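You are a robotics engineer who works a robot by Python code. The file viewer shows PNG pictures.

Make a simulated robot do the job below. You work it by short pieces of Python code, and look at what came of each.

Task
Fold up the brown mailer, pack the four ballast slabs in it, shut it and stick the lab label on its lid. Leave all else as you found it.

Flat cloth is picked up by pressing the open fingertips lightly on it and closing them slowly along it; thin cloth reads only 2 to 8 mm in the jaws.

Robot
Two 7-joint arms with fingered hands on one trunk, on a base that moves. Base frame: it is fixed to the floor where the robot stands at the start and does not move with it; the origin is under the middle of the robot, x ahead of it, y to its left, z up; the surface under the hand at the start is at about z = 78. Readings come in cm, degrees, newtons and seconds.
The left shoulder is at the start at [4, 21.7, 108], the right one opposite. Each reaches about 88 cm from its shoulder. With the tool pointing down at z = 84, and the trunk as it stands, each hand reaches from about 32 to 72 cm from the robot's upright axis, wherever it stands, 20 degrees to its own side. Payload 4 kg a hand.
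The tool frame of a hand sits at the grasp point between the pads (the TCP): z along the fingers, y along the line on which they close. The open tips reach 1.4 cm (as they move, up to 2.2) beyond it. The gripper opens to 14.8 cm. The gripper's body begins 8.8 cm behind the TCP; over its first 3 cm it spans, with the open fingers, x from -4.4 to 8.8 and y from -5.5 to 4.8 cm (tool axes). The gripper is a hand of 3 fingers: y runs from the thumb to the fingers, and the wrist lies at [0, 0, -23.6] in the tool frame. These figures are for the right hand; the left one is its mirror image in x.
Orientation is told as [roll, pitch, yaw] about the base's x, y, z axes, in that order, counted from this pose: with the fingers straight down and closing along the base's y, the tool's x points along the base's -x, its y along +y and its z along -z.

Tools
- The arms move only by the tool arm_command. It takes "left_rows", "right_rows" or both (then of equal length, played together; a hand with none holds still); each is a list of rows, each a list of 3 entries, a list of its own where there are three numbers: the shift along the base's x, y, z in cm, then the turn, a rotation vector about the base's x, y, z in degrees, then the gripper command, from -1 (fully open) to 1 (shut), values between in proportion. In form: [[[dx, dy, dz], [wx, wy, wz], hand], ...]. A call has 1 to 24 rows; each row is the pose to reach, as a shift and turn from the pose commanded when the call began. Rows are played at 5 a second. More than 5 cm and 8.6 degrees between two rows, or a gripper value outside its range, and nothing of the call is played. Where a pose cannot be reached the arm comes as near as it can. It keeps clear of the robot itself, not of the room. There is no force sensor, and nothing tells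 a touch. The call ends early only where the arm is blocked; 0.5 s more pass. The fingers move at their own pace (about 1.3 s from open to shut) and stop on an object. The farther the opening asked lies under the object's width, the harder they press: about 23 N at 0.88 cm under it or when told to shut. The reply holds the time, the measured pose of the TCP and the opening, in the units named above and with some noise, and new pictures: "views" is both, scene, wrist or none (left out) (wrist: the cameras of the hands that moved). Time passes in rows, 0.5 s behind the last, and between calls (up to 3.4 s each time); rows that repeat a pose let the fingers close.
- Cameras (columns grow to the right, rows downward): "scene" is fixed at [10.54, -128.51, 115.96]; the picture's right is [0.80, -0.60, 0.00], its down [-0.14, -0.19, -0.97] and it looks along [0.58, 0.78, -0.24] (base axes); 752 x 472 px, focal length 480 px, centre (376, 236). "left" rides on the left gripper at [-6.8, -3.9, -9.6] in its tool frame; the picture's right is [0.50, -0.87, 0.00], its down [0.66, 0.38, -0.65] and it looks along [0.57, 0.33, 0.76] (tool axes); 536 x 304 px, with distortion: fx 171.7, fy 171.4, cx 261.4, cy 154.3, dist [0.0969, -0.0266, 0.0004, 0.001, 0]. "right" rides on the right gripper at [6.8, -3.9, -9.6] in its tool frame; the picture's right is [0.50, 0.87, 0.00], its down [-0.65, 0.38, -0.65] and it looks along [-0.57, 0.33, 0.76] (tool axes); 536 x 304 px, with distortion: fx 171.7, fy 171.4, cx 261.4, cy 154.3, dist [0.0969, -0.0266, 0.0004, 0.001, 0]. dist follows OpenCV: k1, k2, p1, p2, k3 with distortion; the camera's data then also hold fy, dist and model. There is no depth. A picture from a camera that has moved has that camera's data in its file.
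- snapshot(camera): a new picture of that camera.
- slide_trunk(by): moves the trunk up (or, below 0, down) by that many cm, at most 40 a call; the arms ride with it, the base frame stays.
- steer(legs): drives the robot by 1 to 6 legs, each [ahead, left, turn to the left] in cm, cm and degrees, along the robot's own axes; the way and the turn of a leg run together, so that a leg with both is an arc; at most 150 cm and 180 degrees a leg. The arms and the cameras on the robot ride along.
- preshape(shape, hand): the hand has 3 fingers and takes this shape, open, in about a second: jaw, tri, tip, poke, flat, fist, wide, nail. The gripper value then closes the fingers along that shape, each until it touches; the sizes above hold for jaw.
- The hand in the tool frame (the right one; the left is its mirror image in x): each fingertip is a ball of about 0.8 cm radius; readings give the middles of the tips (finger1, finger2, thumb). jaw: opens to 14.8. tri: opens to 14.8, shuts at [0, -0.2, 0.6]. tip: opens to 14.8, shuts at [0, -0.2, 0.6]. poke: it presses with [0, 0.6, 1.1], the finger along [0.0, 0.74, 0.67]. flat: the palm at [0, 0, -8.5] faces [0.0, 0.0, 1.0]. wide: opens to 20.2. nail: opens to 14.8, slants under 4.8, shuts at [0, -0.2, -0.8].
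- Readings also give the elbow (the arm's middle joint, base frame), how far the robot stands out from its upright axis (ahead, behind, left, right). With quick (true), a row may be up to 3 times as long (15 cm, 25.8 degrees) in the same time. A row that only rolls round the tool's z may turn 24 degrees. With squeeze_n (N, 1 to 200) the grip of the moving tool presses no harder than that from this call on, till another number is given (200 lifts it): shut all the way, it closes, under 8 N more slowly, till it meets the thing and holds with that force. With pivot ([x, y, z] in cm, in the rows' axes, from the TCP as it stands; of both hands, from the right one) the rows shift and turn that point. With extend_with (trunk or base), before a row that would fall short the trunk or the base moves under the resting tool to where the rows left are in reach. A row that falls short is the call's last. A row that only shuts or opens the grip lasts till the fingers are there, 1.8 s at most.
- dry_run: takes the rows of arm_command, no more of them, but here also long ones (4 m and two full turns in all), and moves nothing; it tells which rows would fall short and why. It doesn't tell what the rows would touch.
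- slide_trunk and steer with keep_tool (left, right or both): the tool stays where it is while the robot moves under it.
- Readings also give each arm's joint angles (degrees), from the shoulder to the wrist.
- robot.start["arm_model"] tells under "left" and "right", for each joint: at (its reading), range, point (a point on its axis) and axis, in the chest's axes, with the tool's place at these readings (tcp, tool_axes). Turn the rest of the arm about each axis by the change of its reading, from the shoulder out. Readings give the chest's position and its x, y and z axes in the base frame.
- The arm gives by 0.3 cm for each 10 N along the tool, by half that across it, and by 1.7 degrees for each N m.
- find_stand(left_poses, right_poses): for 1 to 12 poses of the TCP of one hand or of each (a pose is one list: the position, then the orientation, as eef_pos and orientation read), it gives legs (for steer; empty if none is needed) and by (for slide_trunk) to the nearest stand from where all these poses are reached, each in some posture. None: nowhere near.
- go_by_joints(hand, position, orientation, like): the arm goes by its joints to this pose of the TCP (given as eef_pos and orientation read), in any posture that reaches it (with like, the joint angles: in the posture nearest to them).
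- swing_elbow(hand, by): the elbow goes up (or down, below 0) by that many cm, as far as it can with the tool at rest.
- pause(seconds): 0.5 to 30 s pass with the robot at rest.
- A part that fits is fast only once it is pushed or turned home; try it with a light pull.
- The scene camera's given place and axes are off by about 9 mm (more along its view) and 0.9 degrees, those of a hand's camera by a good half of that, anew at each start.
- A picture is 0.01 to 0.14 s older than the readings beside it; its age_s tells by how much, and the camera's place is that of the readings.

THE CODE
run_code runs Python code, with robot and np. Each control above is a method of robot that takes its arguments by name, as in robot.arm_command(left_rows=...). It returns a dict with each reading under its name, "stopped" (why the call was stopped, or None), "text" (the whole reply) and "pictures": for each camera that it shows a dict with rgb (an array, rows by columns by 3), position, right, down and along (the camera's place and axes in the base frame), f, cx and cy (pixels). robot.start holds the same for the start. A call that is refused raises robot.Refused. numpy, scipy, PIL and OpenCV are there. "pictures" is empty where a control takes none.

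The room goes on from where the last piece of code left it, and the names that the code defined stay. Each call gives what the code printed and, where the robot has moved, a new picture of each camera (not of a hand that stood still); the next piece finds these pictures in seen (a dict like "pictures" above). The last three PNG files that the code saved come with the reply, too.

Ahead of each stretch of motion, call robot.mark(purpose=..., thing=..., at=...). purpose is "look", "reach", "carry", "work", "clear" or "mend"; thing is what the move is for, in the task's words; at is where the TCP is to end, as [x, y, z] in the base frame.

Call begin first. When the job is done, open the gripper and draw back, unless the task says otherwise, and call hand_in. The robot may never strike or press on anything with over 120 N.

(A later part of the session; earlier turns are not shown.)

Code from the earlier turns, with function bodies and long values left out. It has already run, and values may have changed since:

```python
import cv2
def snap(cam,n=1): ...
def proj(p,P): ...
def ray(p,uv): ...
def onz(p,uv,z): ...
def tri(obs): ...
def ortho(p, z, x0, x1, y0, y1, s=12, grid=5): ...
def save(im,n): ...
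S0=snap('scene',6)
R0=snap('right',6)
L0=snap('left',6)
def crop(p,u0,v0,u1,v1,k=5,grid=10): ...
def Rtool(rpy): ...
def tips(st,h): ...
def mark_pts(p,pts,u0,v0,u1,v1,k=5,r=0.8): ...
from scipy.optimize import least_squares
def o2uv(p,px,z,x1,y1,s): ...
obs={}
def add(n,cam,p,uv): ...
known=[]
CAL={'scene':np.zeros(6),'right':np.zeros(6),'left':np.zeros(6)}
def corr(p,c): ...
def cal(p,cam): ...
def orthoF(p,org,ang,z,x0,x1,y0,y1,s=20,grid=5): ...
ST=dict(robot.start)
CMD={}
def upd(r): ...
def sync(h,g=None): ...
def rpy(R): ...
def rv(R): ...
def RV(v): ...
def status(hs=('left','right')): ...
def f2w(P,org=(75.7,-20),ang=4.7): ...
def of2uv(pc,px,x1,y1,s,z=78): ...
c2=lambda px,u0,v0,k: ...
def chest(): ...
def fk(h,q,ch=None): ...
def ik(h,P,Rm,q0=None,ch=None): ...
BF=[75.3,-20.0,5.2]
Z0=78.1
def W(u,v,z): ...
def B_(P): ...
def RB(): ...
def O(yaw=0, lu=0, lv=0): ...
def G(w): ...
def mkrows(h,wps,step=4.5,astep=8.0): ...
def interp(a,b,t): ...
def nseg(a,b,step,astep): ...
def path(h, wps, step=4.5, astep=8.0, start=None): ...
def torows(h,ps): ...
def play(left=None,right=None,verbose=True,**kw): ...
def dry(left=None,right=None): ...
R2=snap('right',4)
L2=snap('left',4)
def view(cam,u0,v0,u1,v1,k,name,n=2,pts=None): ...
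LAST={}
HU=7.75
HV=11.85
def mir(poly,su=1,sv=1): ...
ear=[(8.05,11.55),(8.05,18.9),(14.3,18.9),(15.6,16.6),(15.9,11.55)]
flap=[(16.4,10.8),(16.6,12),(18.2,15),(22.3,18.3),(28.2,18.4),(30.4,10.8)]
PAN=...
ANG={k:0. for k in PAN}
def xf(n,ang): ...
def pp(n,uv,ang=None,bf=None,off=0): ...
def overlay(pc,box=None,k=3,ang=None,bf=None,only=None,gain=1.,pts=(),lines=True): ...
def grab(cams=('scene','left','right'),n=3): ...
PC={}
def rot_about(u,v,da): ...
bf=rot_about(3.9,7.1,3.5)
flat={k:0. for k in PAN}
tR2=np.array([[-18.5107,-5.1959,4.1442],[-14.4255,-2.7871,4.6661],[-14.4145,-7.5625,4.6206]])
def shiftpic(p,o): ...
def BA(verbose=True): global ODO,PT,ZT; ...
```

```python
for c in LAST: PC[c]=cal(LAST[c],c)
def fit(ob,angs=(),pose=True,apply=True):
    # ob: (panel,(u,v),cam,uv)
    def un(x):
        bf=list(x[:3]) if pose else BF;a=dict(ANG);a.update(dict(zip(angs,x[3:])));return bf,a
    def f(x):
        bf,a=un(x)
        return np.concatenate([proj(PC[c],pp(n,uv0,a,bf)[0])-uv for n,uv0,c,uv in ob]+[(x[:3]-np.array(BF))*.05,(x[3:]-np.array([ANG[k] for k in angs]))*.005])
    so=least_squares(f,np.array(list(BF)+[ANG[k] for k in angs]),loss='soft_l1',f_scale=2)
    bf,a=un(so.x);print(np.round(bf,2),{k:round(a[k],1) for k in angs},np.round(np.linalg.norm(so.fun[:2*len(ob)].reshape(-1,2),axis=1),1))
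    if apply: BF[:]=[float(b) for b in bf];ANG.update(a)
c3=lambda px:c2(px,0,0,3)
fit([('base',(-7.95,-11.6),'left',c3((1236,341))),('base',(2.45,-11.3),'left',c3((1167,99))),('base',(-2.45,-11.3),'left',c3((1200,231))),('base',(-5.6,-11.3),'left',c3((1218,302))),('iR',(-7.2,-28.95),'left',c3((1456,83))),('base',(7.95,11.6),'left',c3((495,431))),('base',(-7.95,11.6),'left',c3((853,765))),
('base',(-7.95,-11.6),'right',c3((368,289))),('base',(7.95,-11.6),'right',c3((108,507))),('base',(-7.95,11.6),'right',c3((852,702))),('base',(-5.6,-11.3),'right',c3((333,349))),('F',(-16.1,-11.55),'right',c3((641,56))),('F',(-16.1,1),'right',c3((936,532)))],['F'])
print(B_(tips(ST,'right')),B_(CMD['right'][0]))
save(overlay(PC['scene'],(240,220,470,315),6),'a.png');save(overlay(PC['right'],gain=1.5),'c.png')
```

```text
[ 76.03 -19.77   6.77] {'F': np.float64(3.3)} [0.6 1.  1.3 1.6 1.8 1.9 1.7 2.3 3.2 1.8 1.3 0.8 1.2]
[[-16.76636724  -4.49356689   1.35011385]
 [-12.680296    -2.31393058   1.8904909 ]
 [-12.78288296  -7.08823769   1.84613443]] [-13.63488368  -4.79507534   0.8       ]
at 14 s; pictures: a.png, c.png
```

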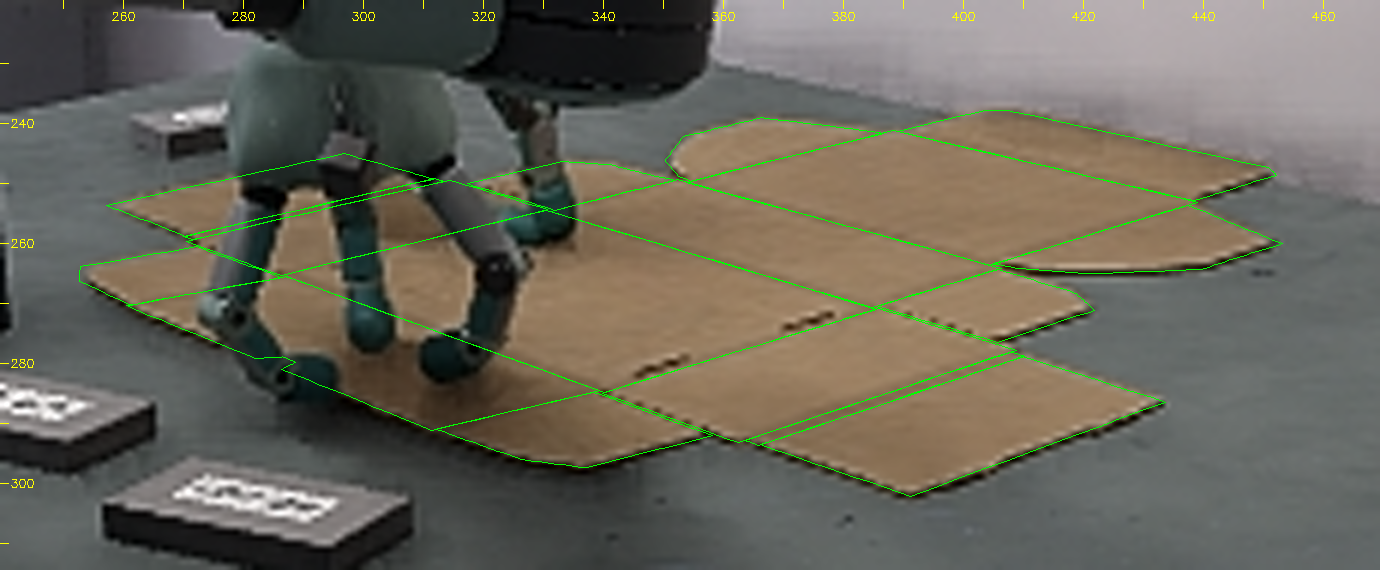

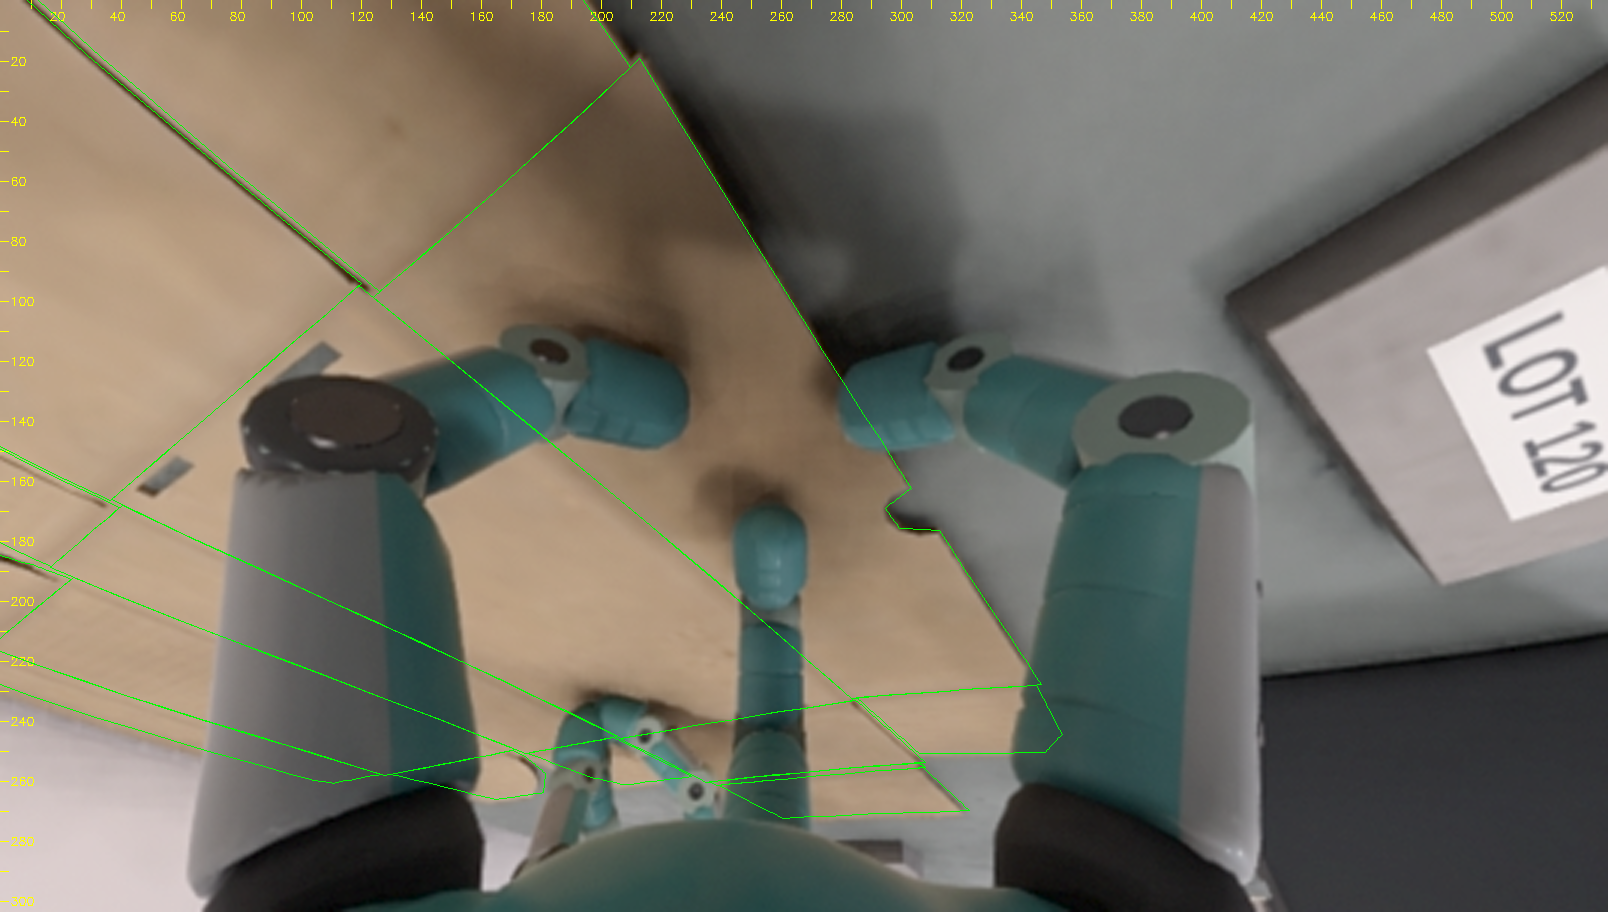

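```python
c0=B_(CMD['right'][0])
def edgeF(t,r=8.35): t=np.radians(t);return np.array([-HU-r*np.cos(t),0,.12+r*np.sin(t)])
wp=[(W(*(c0+edgeF(t)-edgeF(3.3)+0.12*np.array([np.cos(np.radians(t)),0,-np.sin(np.radians(t))]))),None,None) for t in [8,14,21,28,35,42,50]]
robot.mark(purpose='work',thing='brown mailer',at=list(wp[-1][0]))
play(None,path('right',wp))
print(B_(tips(ST,'right')))
grab();ANG['F']=50
save(overlay(PC['scene'],(240,200,470,315),6),'a.png');save(overlay(PC['right'],gain=1.5),'c.png')
```

```text
right pos [65.91, -25.59, 84.84] err [-0.17  0.19  0.12] rerr [-0.   0.1  0.1] w 3.92 q [86.1, 21.4, -83.2, 97.9, -137.6, 115.8, 97.9] tips [[2.39, 1.39, -0.83], [-2.39, 1.38, -0.83], [-0.01, -2.76, -0.78]]
t 15.8 stopped None chest [14.52, -24.8, 107.91]
[[-13.57057342  -4.50671201   7.28066475]
 [ -9.38690268  -2.23417966   7.70610078]
 [ -9.49837337  -7.00827696   7.66061163]]
at 16 s; pictures: scene, right, a.png, c.png
```

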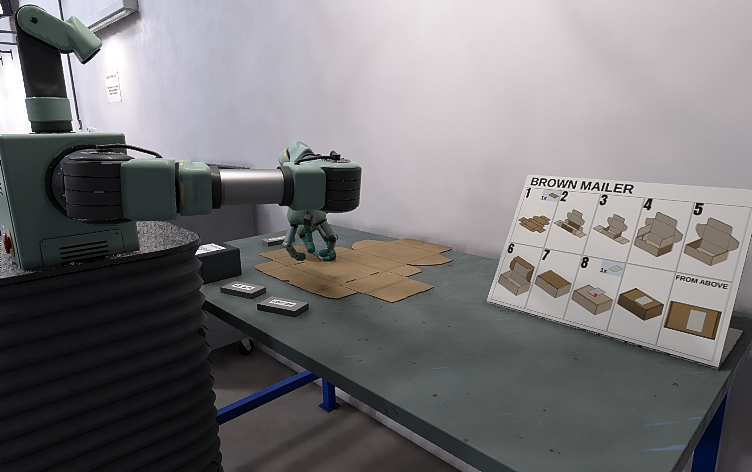

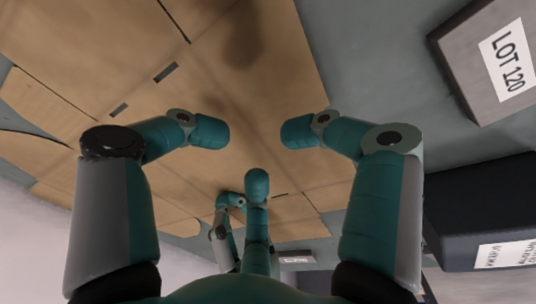

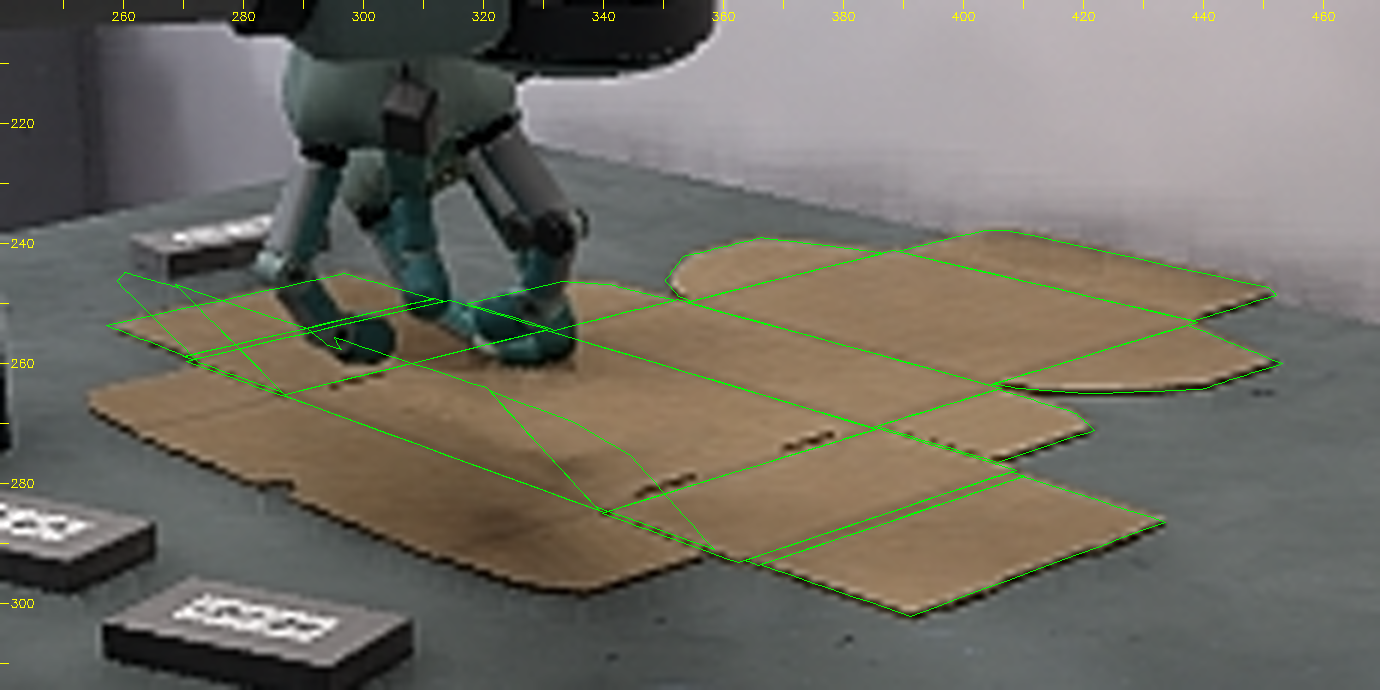

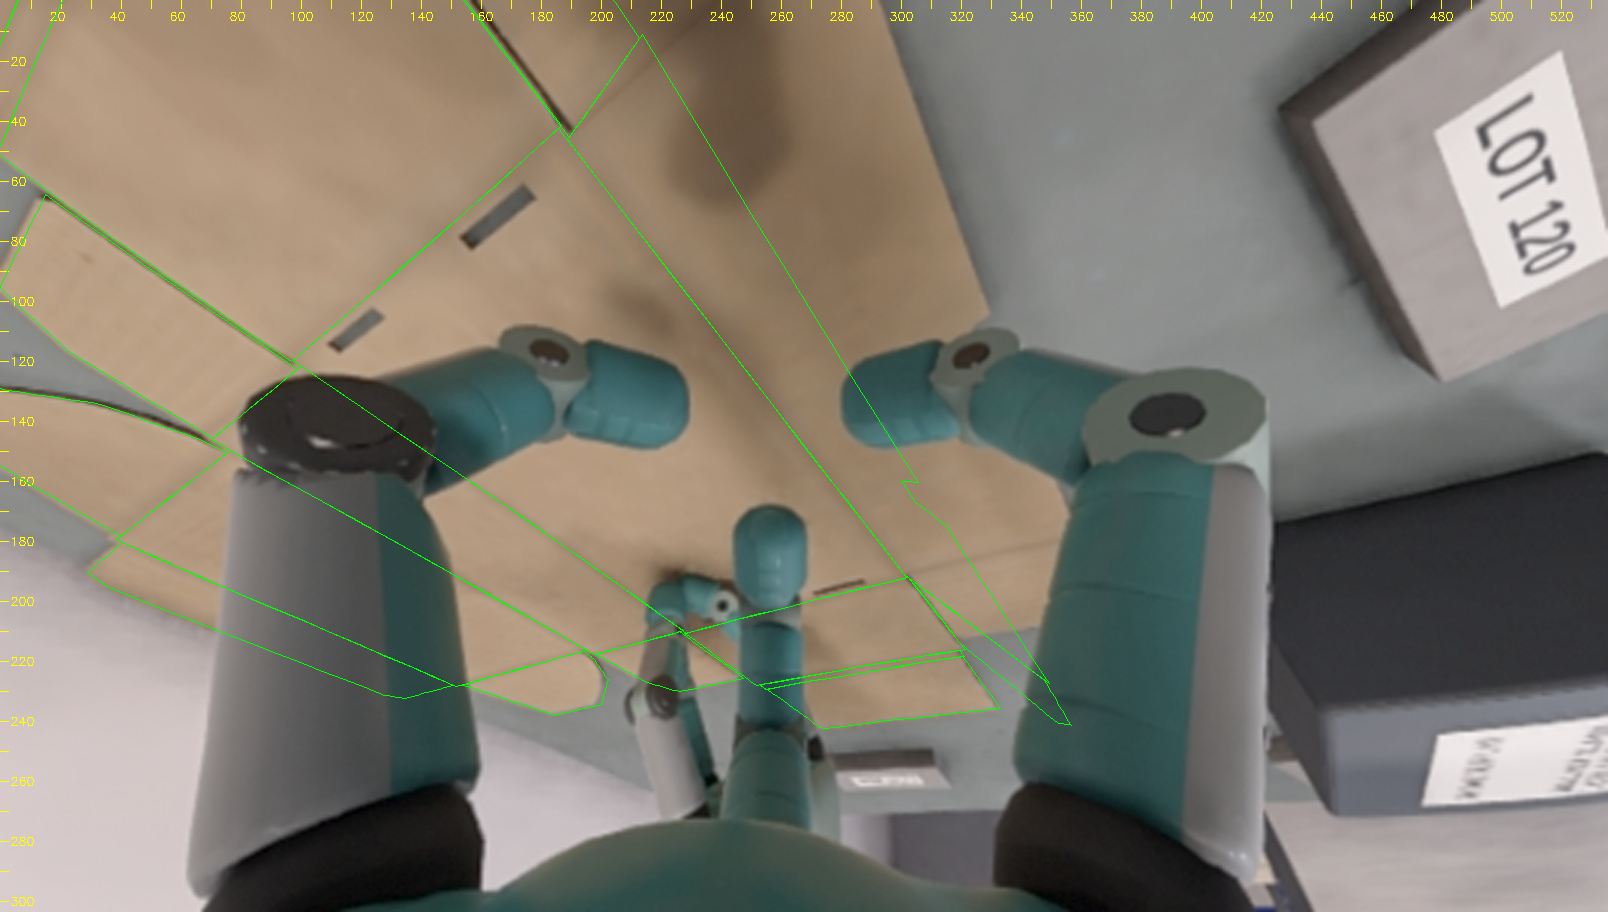

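```python
ANG['F']=0
F1=np.array([2.39,1.39,-0.8])
def tcp_for(Ptip,Rm,tip=F1): return np.array(Ptip)-Rm@tip
Rs=O(30,-5,0)
robot.mark(purpose='mend',thing='brown mailer',at=list(tcp_for(W(-16.1,2.6,.4),Rs)))
pr=path('right',[(tcp_for(W(-17.4,2.6,2.0),Rs),Rs,None,3),(tcp_for(W(-17.2,2.6,.45),Rs),None,None,0.6),(tcp_for(W(-16.05,2.6,.42),Rs),None,None,0.3)])
pl=path('left',[(CMD['left'][0]+[0,0,-.2],None,None)])
play(pl,pr)
print(B_(tips(ST,'right')),B_(tips(ST,'left')))
grab()
save(overlay(PC['scene'],(240,220,400,315),8),'a.png');save(overlay(PC['right'],(150,20,400,230),5,gain=1.7),'c.png')
```

```text
left pos [78.56, -12.27, 79.61] err [-0.09  0.4   0.26] rerr [-0.4 -0.6  0. ] w 0.0 q [75.1, 24.1, -78.2, 62.8, -99.6, 70.4, -79.9] tips [[-0.45, 0.13, 0.54], [0.52, 0.1, 0.53], [-0.01, -0.73, 0.64]]
right pos [62.2, -18.67, 78.29] err [-0.39  0.08  0.33] rerr [-0.1  0.1  0.1] w 4.1 q [77.3, 11.3, -84.7, 94.5, -144.7, 113.7, 103.6] tips [[2.72, 1.61, -0.79], [-2.39, 1.38, -0.83], [-0.01, -2.76, -0.78]]
t 18.6 stopped None chest [14.41, -24.88, 108.57]
[[-16.82109578   2.74592198   0.70788204]
 [-12.30623282   5.11293391   1.13198935]
 [-12.28178442   0.33758429   1.08796348]] [[3.93281629 6.94953265 1.08100322]
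 [2.97368483 6.90541554 0.93950928]
 [3.44719554 6.18027628 1.42102841]]
at 19 s; pictures: scene, right, a.png, c.png
```

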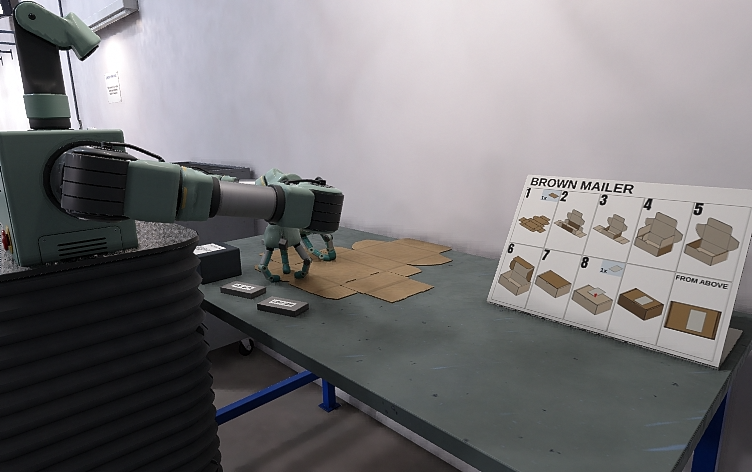

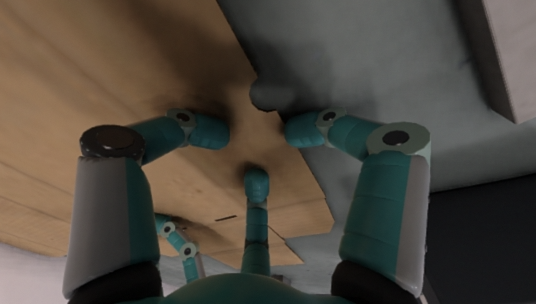

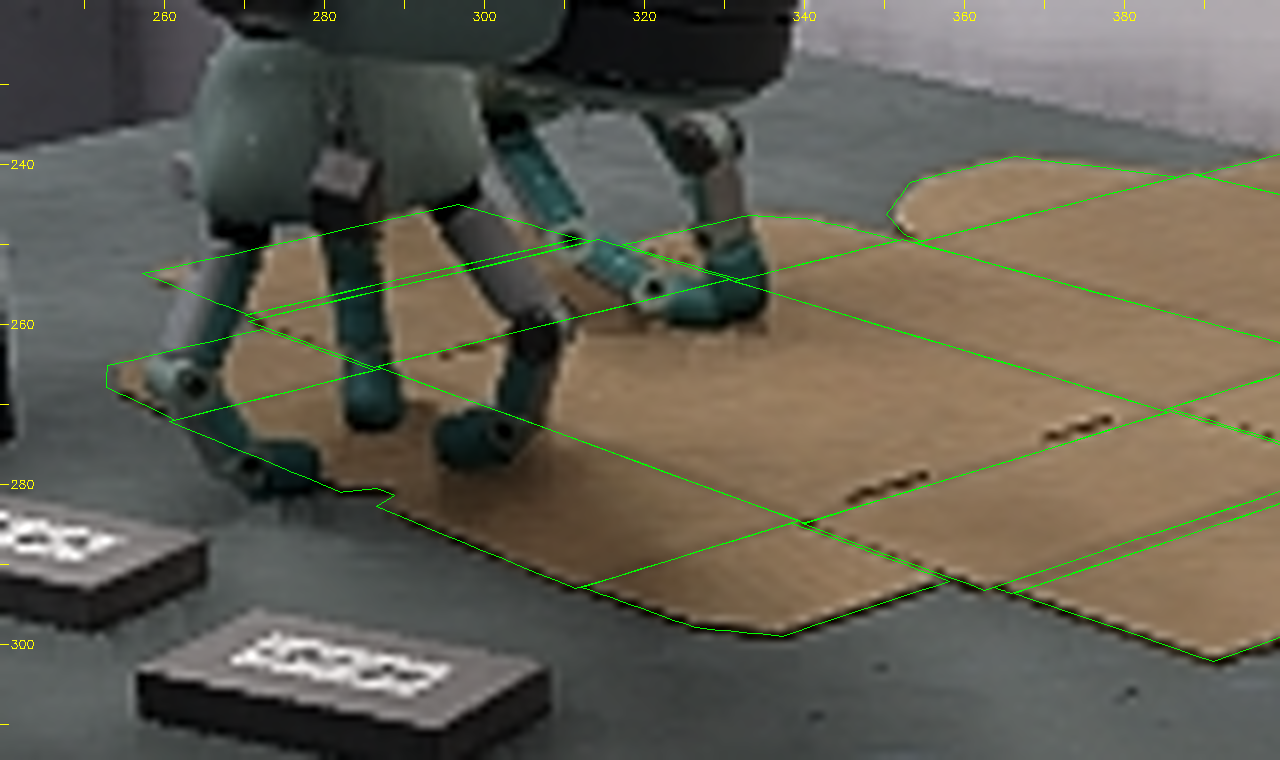

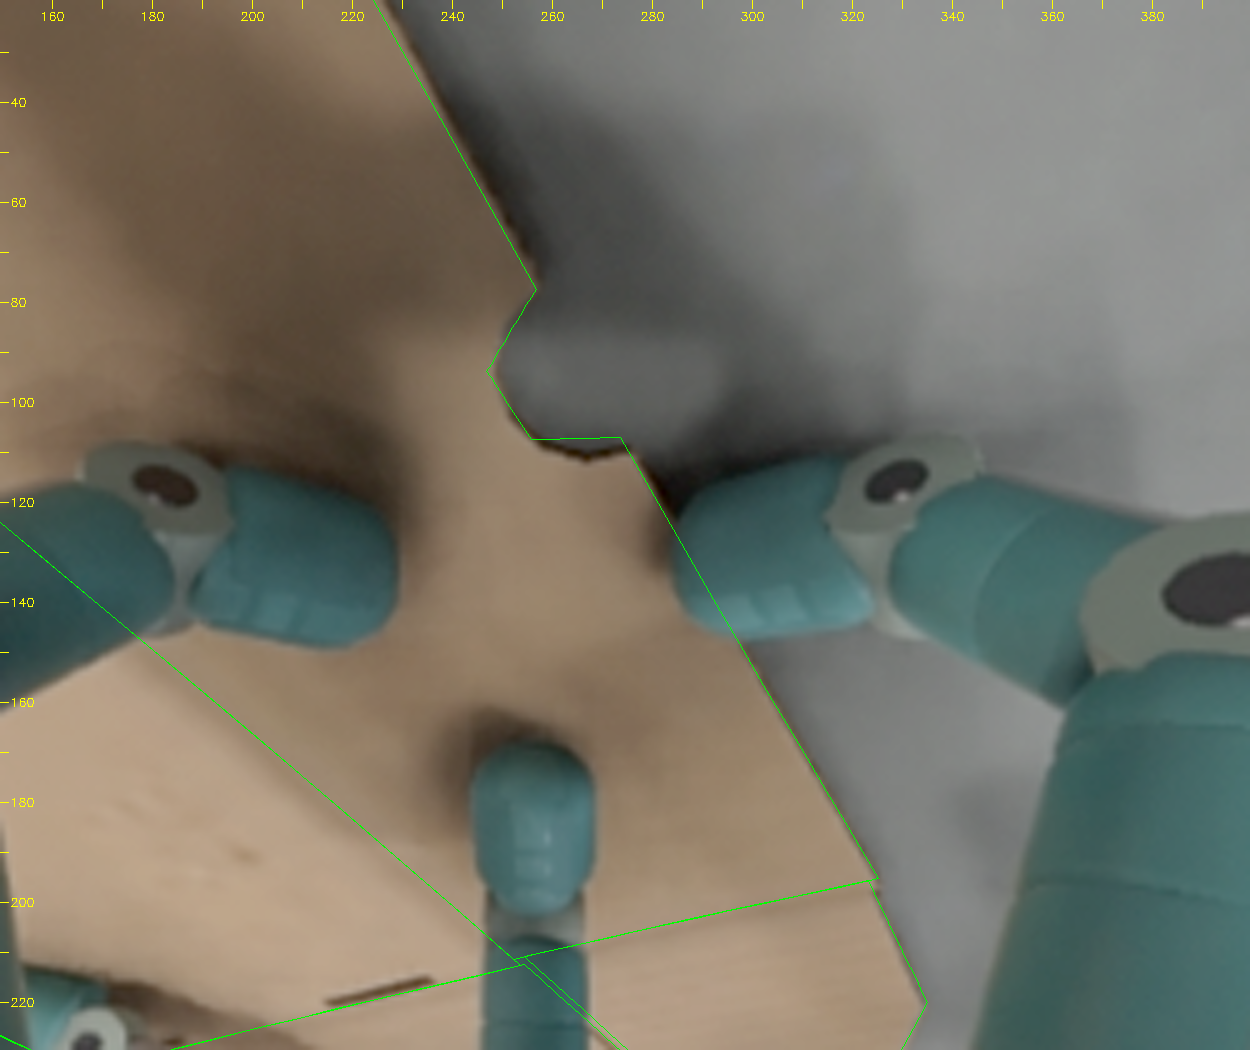

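```python
c0=B_(CMD['right'][0])+np.array([0,0,.2])
def arcF(ts,extra=0): return [(W(*(c0+edgeF(t)-edgeF(0)+extra*np.array([np.cos(np.radians(t)),0,-np.sin(np.radians(t))]))),None,None) for t in ts]
robot.mark(purpose='work',thing='brown mailer',at=list(arcF([12])[0][0]))
play(None,path('right',arcF([1.5,4,6.5,9,12],0.05)))
print(B_(tips(ST,'right')))
grab();ANG['F']=12
save(overlay(PC['scene'],(240,220,400,315),8),'a.png');save(overlay(PC['right'],(150,20,400,230),5,gain=1.7),'c.png')
```

```text
right pos [62.33, -18.64, 79.95] err [-0.49  0.08  0.06] rerr [-0.1  0.2  0.1] w 4.0 q [79.2, 11.3, -84.3, 94.8, -143.4, 115.0, 103.2] tips [[2.64, 1.41, -0.69], [-2.39, 1.38, -0.83], [-0.01, -2.76, -0.78]]
t 20.2 stopped None chest [14.42, -24.91, 108.57]
[[-16.51030845   2.62789867   2.2874799 ]
 [-12.17218546   5.12822715   2.78792608]
 [-12.14780031   0.35284067   2.7480597 ]]
at 20 s; pictures: scene, right, a.png, c.png
```

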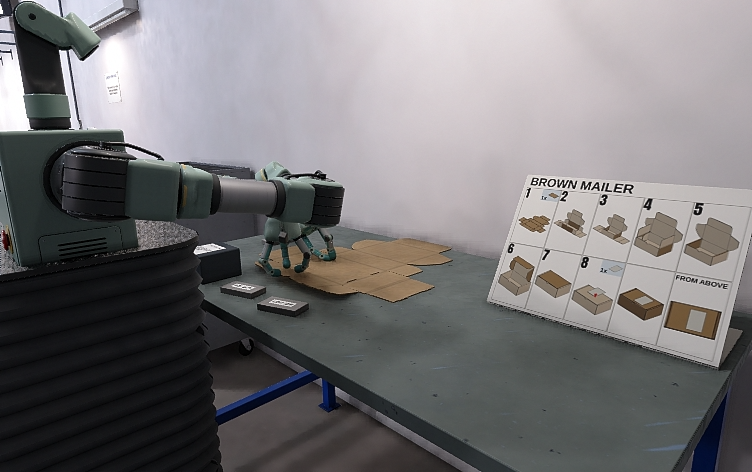

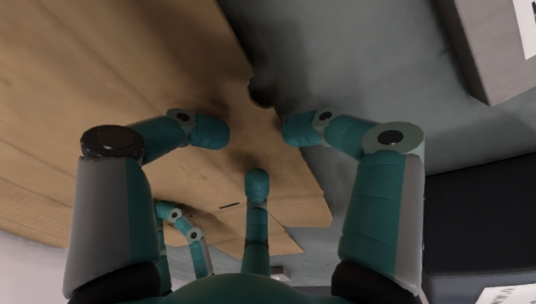

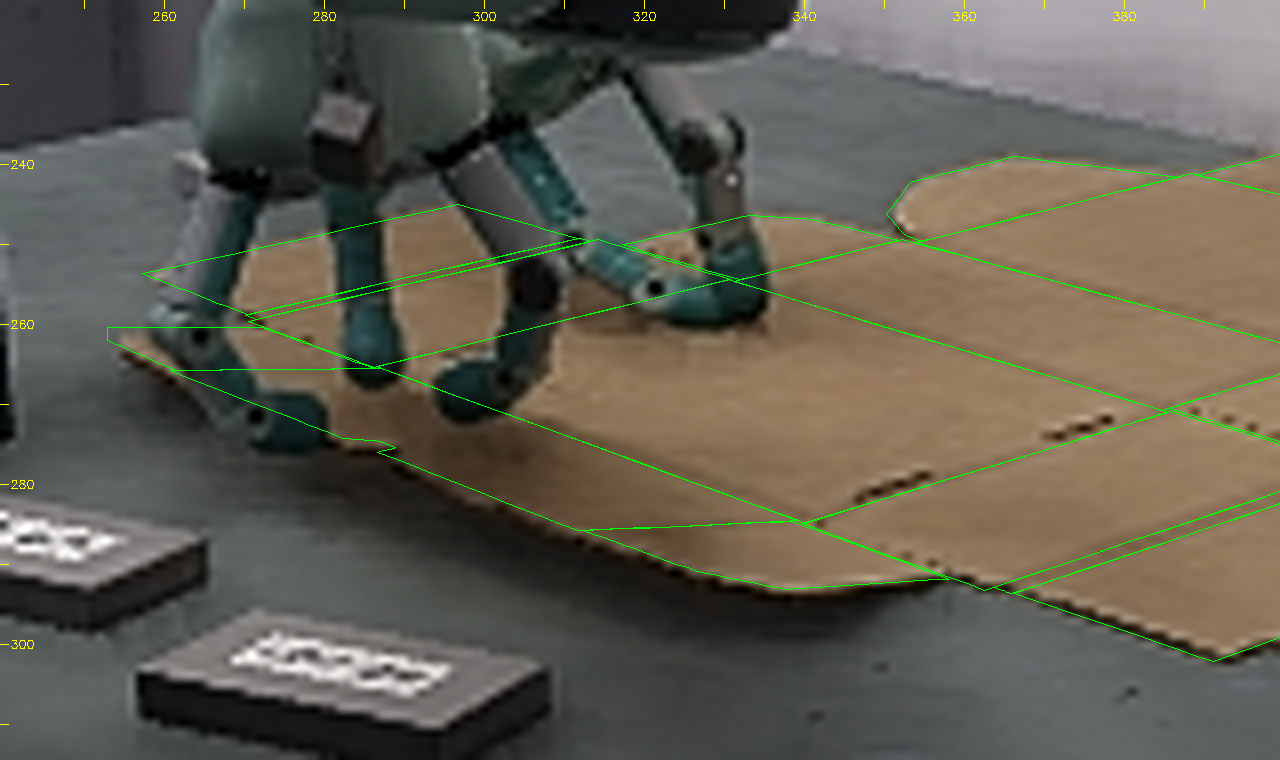

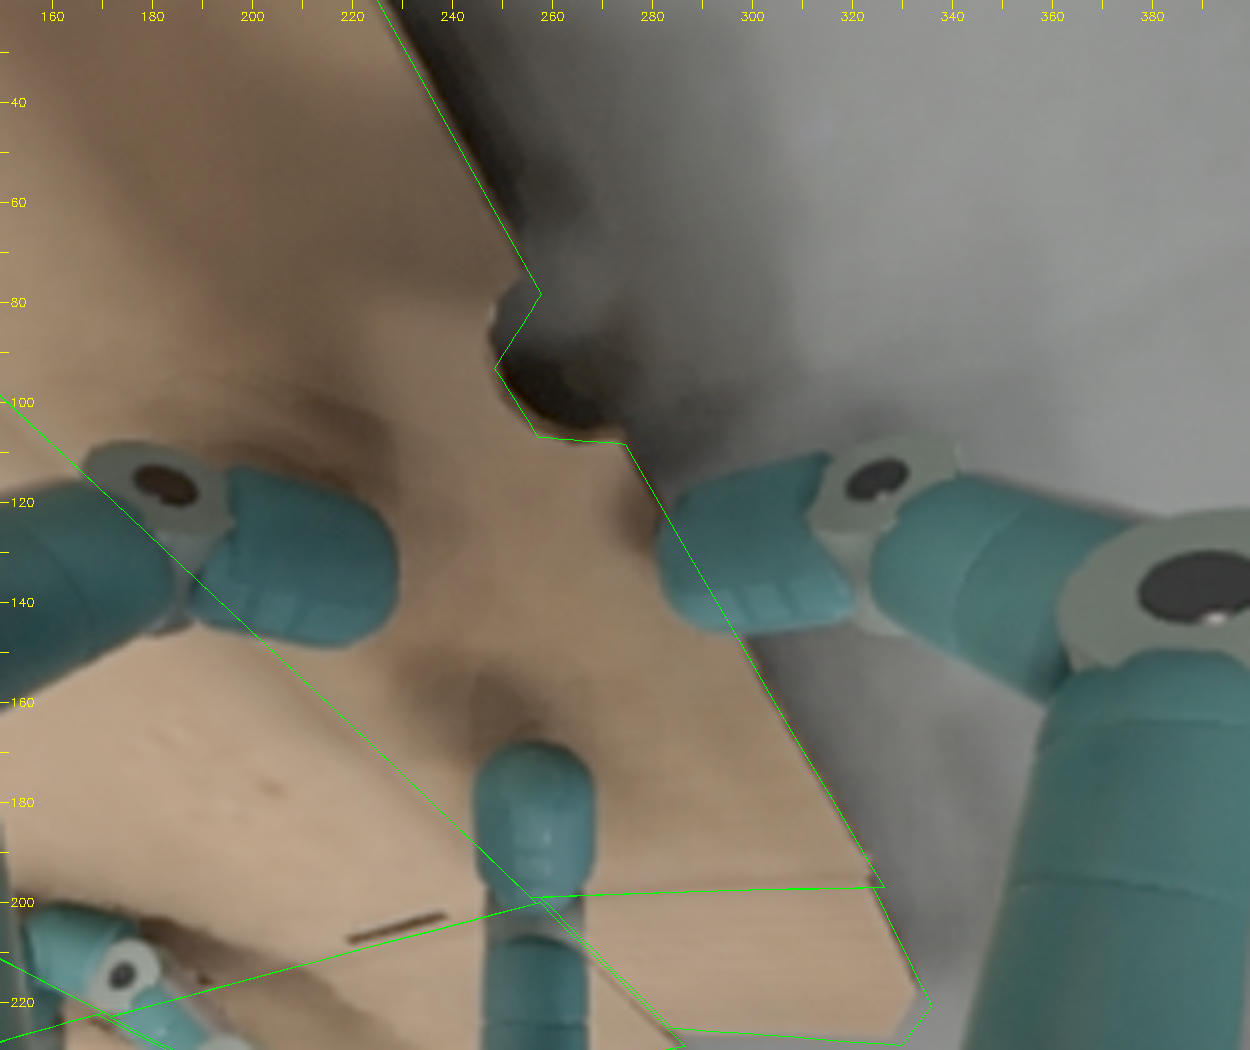

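```python
# contact point in tool frame (commanded pose includes the preload)
cp_tool=CMD['right'][1].T@(RB()@np.array([.55,0,-.65]))+F1
cpw=B_(CMD['right'][0]+CMD['right'][1]@cp_tool);print(cpw,edgeF(10.5))
def scoopF(t,tilt,bias,v=2.6):
    Rm=O(30,tilt,0);e=edgeF(t,8.35-bias)+np.array([0,v,0])
    return (tcp_for(W(*e),Rm,cp_tool),Rm,None)
robot.mark(purpose='work',thing='brown mailer',at=list(scoopF(40,-28,.7)[0]))
play(None,path('right',[scoopF(14.5,-9,.65),scoopF(18,-13,.7),scoopF(22,-17,.7),scoopF(27,-21,.7),scoopF(33,-25,.65),scoopF(40,-28,.6)]))
print(B_(tips(ST,'right')))
grab();ANG['F']=40
save(overlay(PC['scene'],(230,200,400,315),8),'a.png');save(overlay(PC['right'],(100,20,400,260),4,gain=1.7),'c.png')
```

```text
[-15.26862509   2.6          1.69566703] [-15.96017848   0.           1.64166664]
right pos [64.03, -18.48, 84.18] err [-0.15  0.08  0.  ] rerr [0.1 0.1 0.2] w 3.96 q [90.9, 12.9, -96.3, 111.9, -153.5, 107.1, 125.9] tips [[2.4, 1.37, -0.87], [-2.39, 1.38, -0.83], [-0.01, -2.76, -0.78]]
t 22.7 stopped None chest [14.43, -24.89, 108.19]
[[-14.61413694   2.66824589   5.55500892]
 [-10.94375188   5.08147269   7.46561352]
 [-10.89362478   0.30640905   7.41313055]]
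at 23 s; pictures: scene, right, a.png, c.png
```

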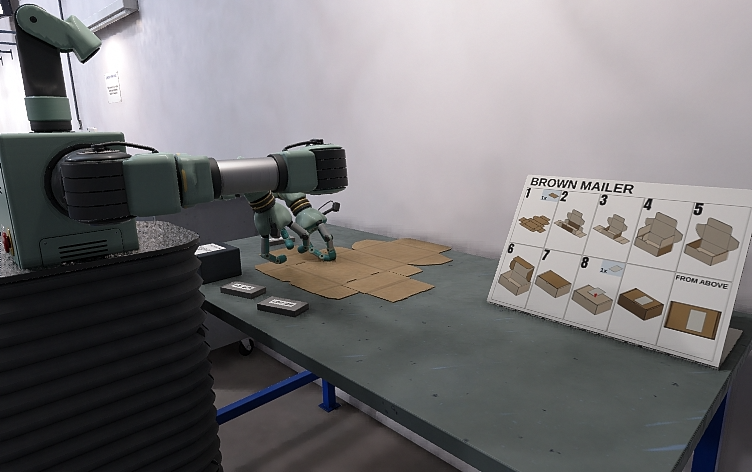

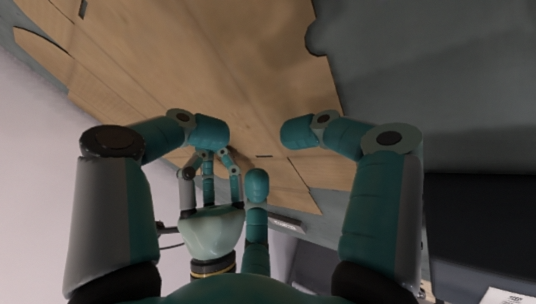

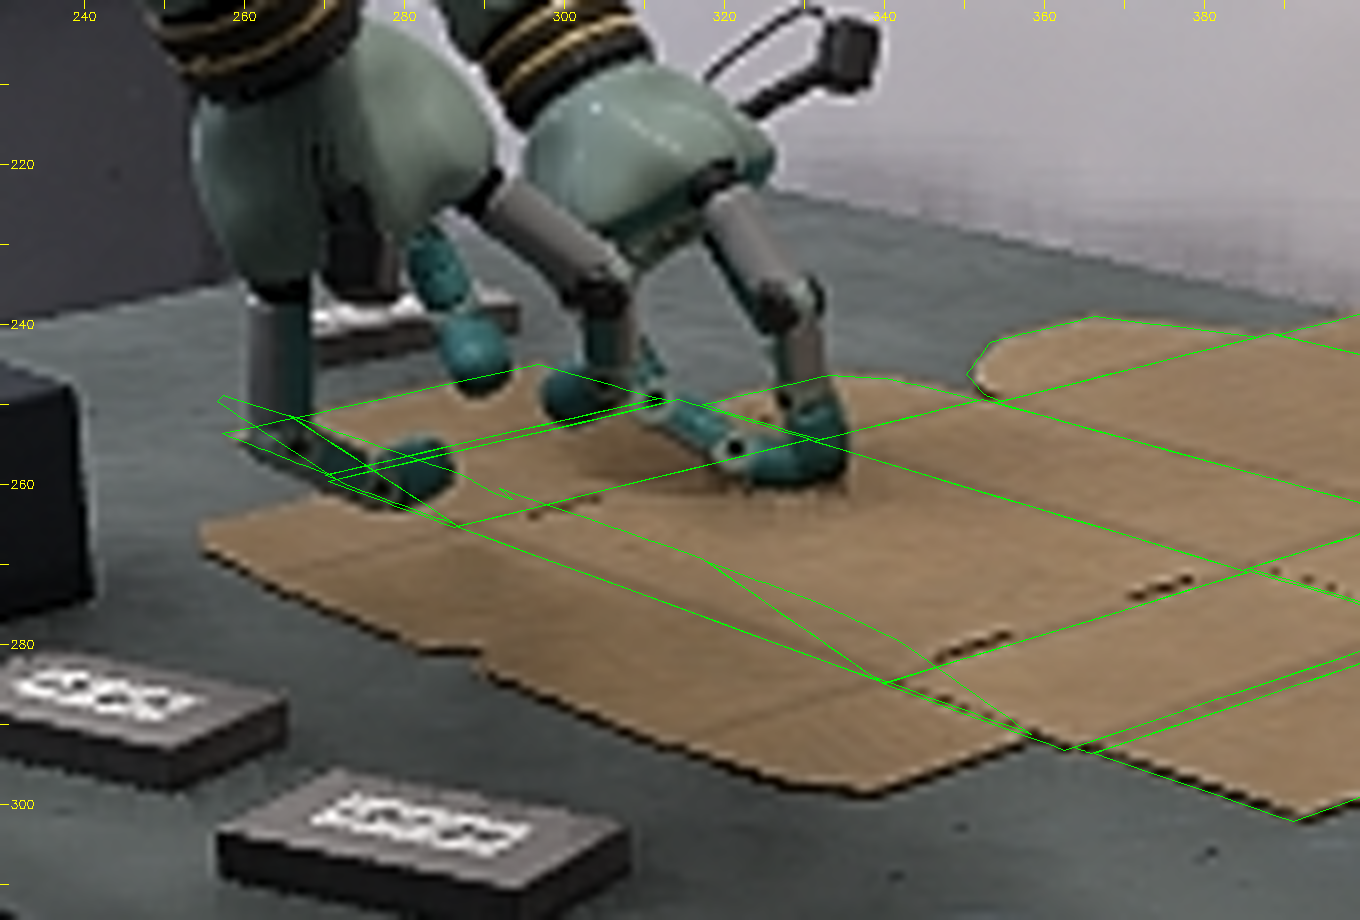

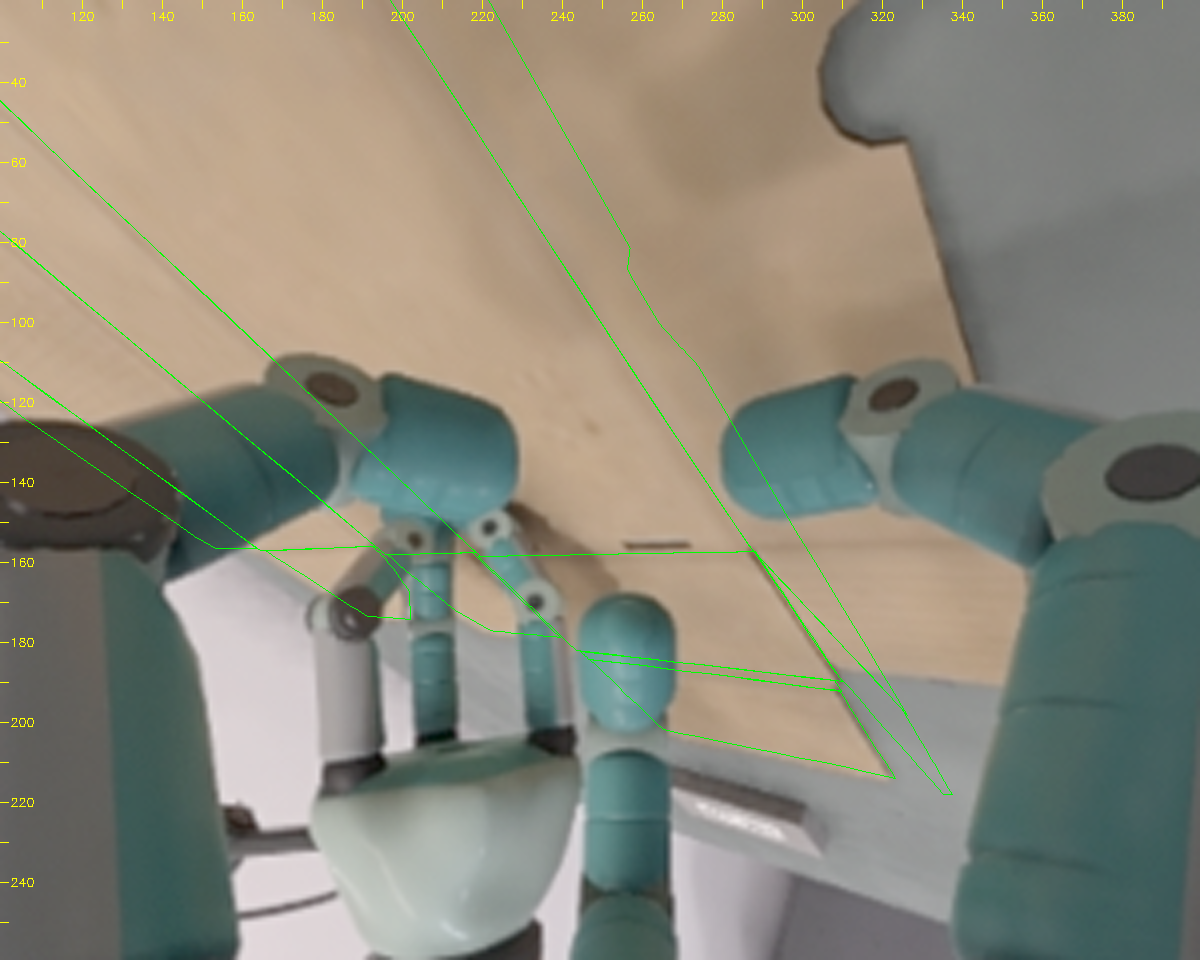

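```python
ANG['F']=0
def ballF(t,r,n,v):
    # ball centre at radius r along the wall (angle t), n to the outer side
    a=np.radians(t);return W(-HU-r*np.cos(a)-n*np.sin(a),v,.12+r*np.sin(a)-n*np.cos(a))
def wpt(Pball,Rm,g=None,*a,tip=F1): return (tcp_for(Pball,Rm,tip),Rm,g,*a)
v=2.6
wp=[wpt(W(-17.4,v,2.0),O(30,-4,0),None,3),wpt(W(-17.2,v,.45),O(30,-4,0),None,.6),wpt(W(-16.0,v,.42),O(30,-4,0),None,.4),
 wpt(W(-15.95,v,1.0),O(30,-11,0)),wpt(W(-15.95,v,1.6),O(30,-18,0)),wpt(W(-15.85,v,2.3),O(30,-25,0)),
 wpt(ballF(21,8.4,0,v),O(30,-31,0)),wpt(ballF(29,8.3,.3,v),O(30,-33,0)),wpt(ballF(37,8.0,.7,v),O(30,-31,0)),wpt(ballF(45,7.3,.9,v),O(30,-27,0))]
pr=path('right',wp);print(len(pr));dry(None,pr)
```

```text
17
every row is in reach
right fingertips at the last pose, as now bent (base frame): [[62.1, -18.6, 82.9], [65.5, -15.8, 84.8], [66.1, -20.6, 84.8]]
at 23 s; pictures: scene
```

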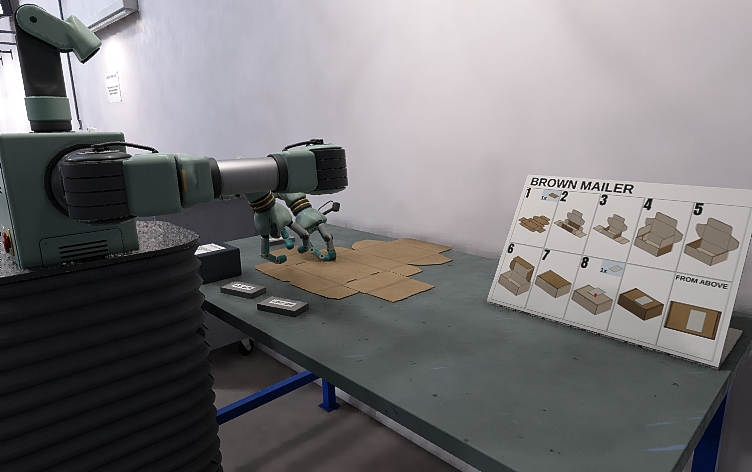

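```python
BF[0]+=0.12
wp=[wpt(W(-17.5,v,2.0),O(30,-4,0),None,3),wpt(W(-17.3,v,.42),O(30,-4,0),None,.6),wpt(W(-17.0,v,.42),O(30,-4,0)),wpt(W(-16.0,v,.42),O(30,-4,0),None,.5),wpt(W(-15.95,v,.5),O(30,-5,0)),
 wpt(W(-15.95,v,1.0),O(30,-12,0)),wpt(W(-15.95,v,1.6),O(30,-19,0)),wpt(W(-15.85,v,2.3),O(30,-26,0)),
 wpt(ballF(21,8.4,0,v),O(30,-32,0)),wpt(ballF(29,8.3,.3,v),O(30,-33,0)),wpt(ballF(37,8.0,.7,v),O(30,-31,0)),wpt(ballF(45,7.3,.9,v),O(30,-27,0))]
robot.mark(purpose='work',thing='brown mailer',at=list(wp[-1][0]))
play(None,path('right',wp))
print(B_(tips(ST,'right')))
grab();ANG['F']=45
save(overlay(PC['scene'],(230,200,400,315),8),'a.png');save(overlay(PC['right'],(100,20,400,260),4,gain=1.7),'c.png')
```

```text
right pos [64.4, -18.3, 83.96] err [-0.8   0.16  0.67] rerr [ 0.2 -0.   0.2] w 3.72 q [94.9, 12.3, -100.9, 109.7, -146.5, 99.4, 129.6] tips [[1.22, 0.63, -1.99], [-2.54, 1.33, -0.82], [-0.01, -2.76, -0.78]]
t 26.6 stopped None chest [14.15, -24.79, 107.61]
[[-13.62137838   2.76586634   7.0091168 ]
 [-10.50799844   5.25989498   7.2975375 ]
 [-10.60612029   0.45299637   7.17630292]]
at 27 s; pictures: scene, right, a.png, c.png
```

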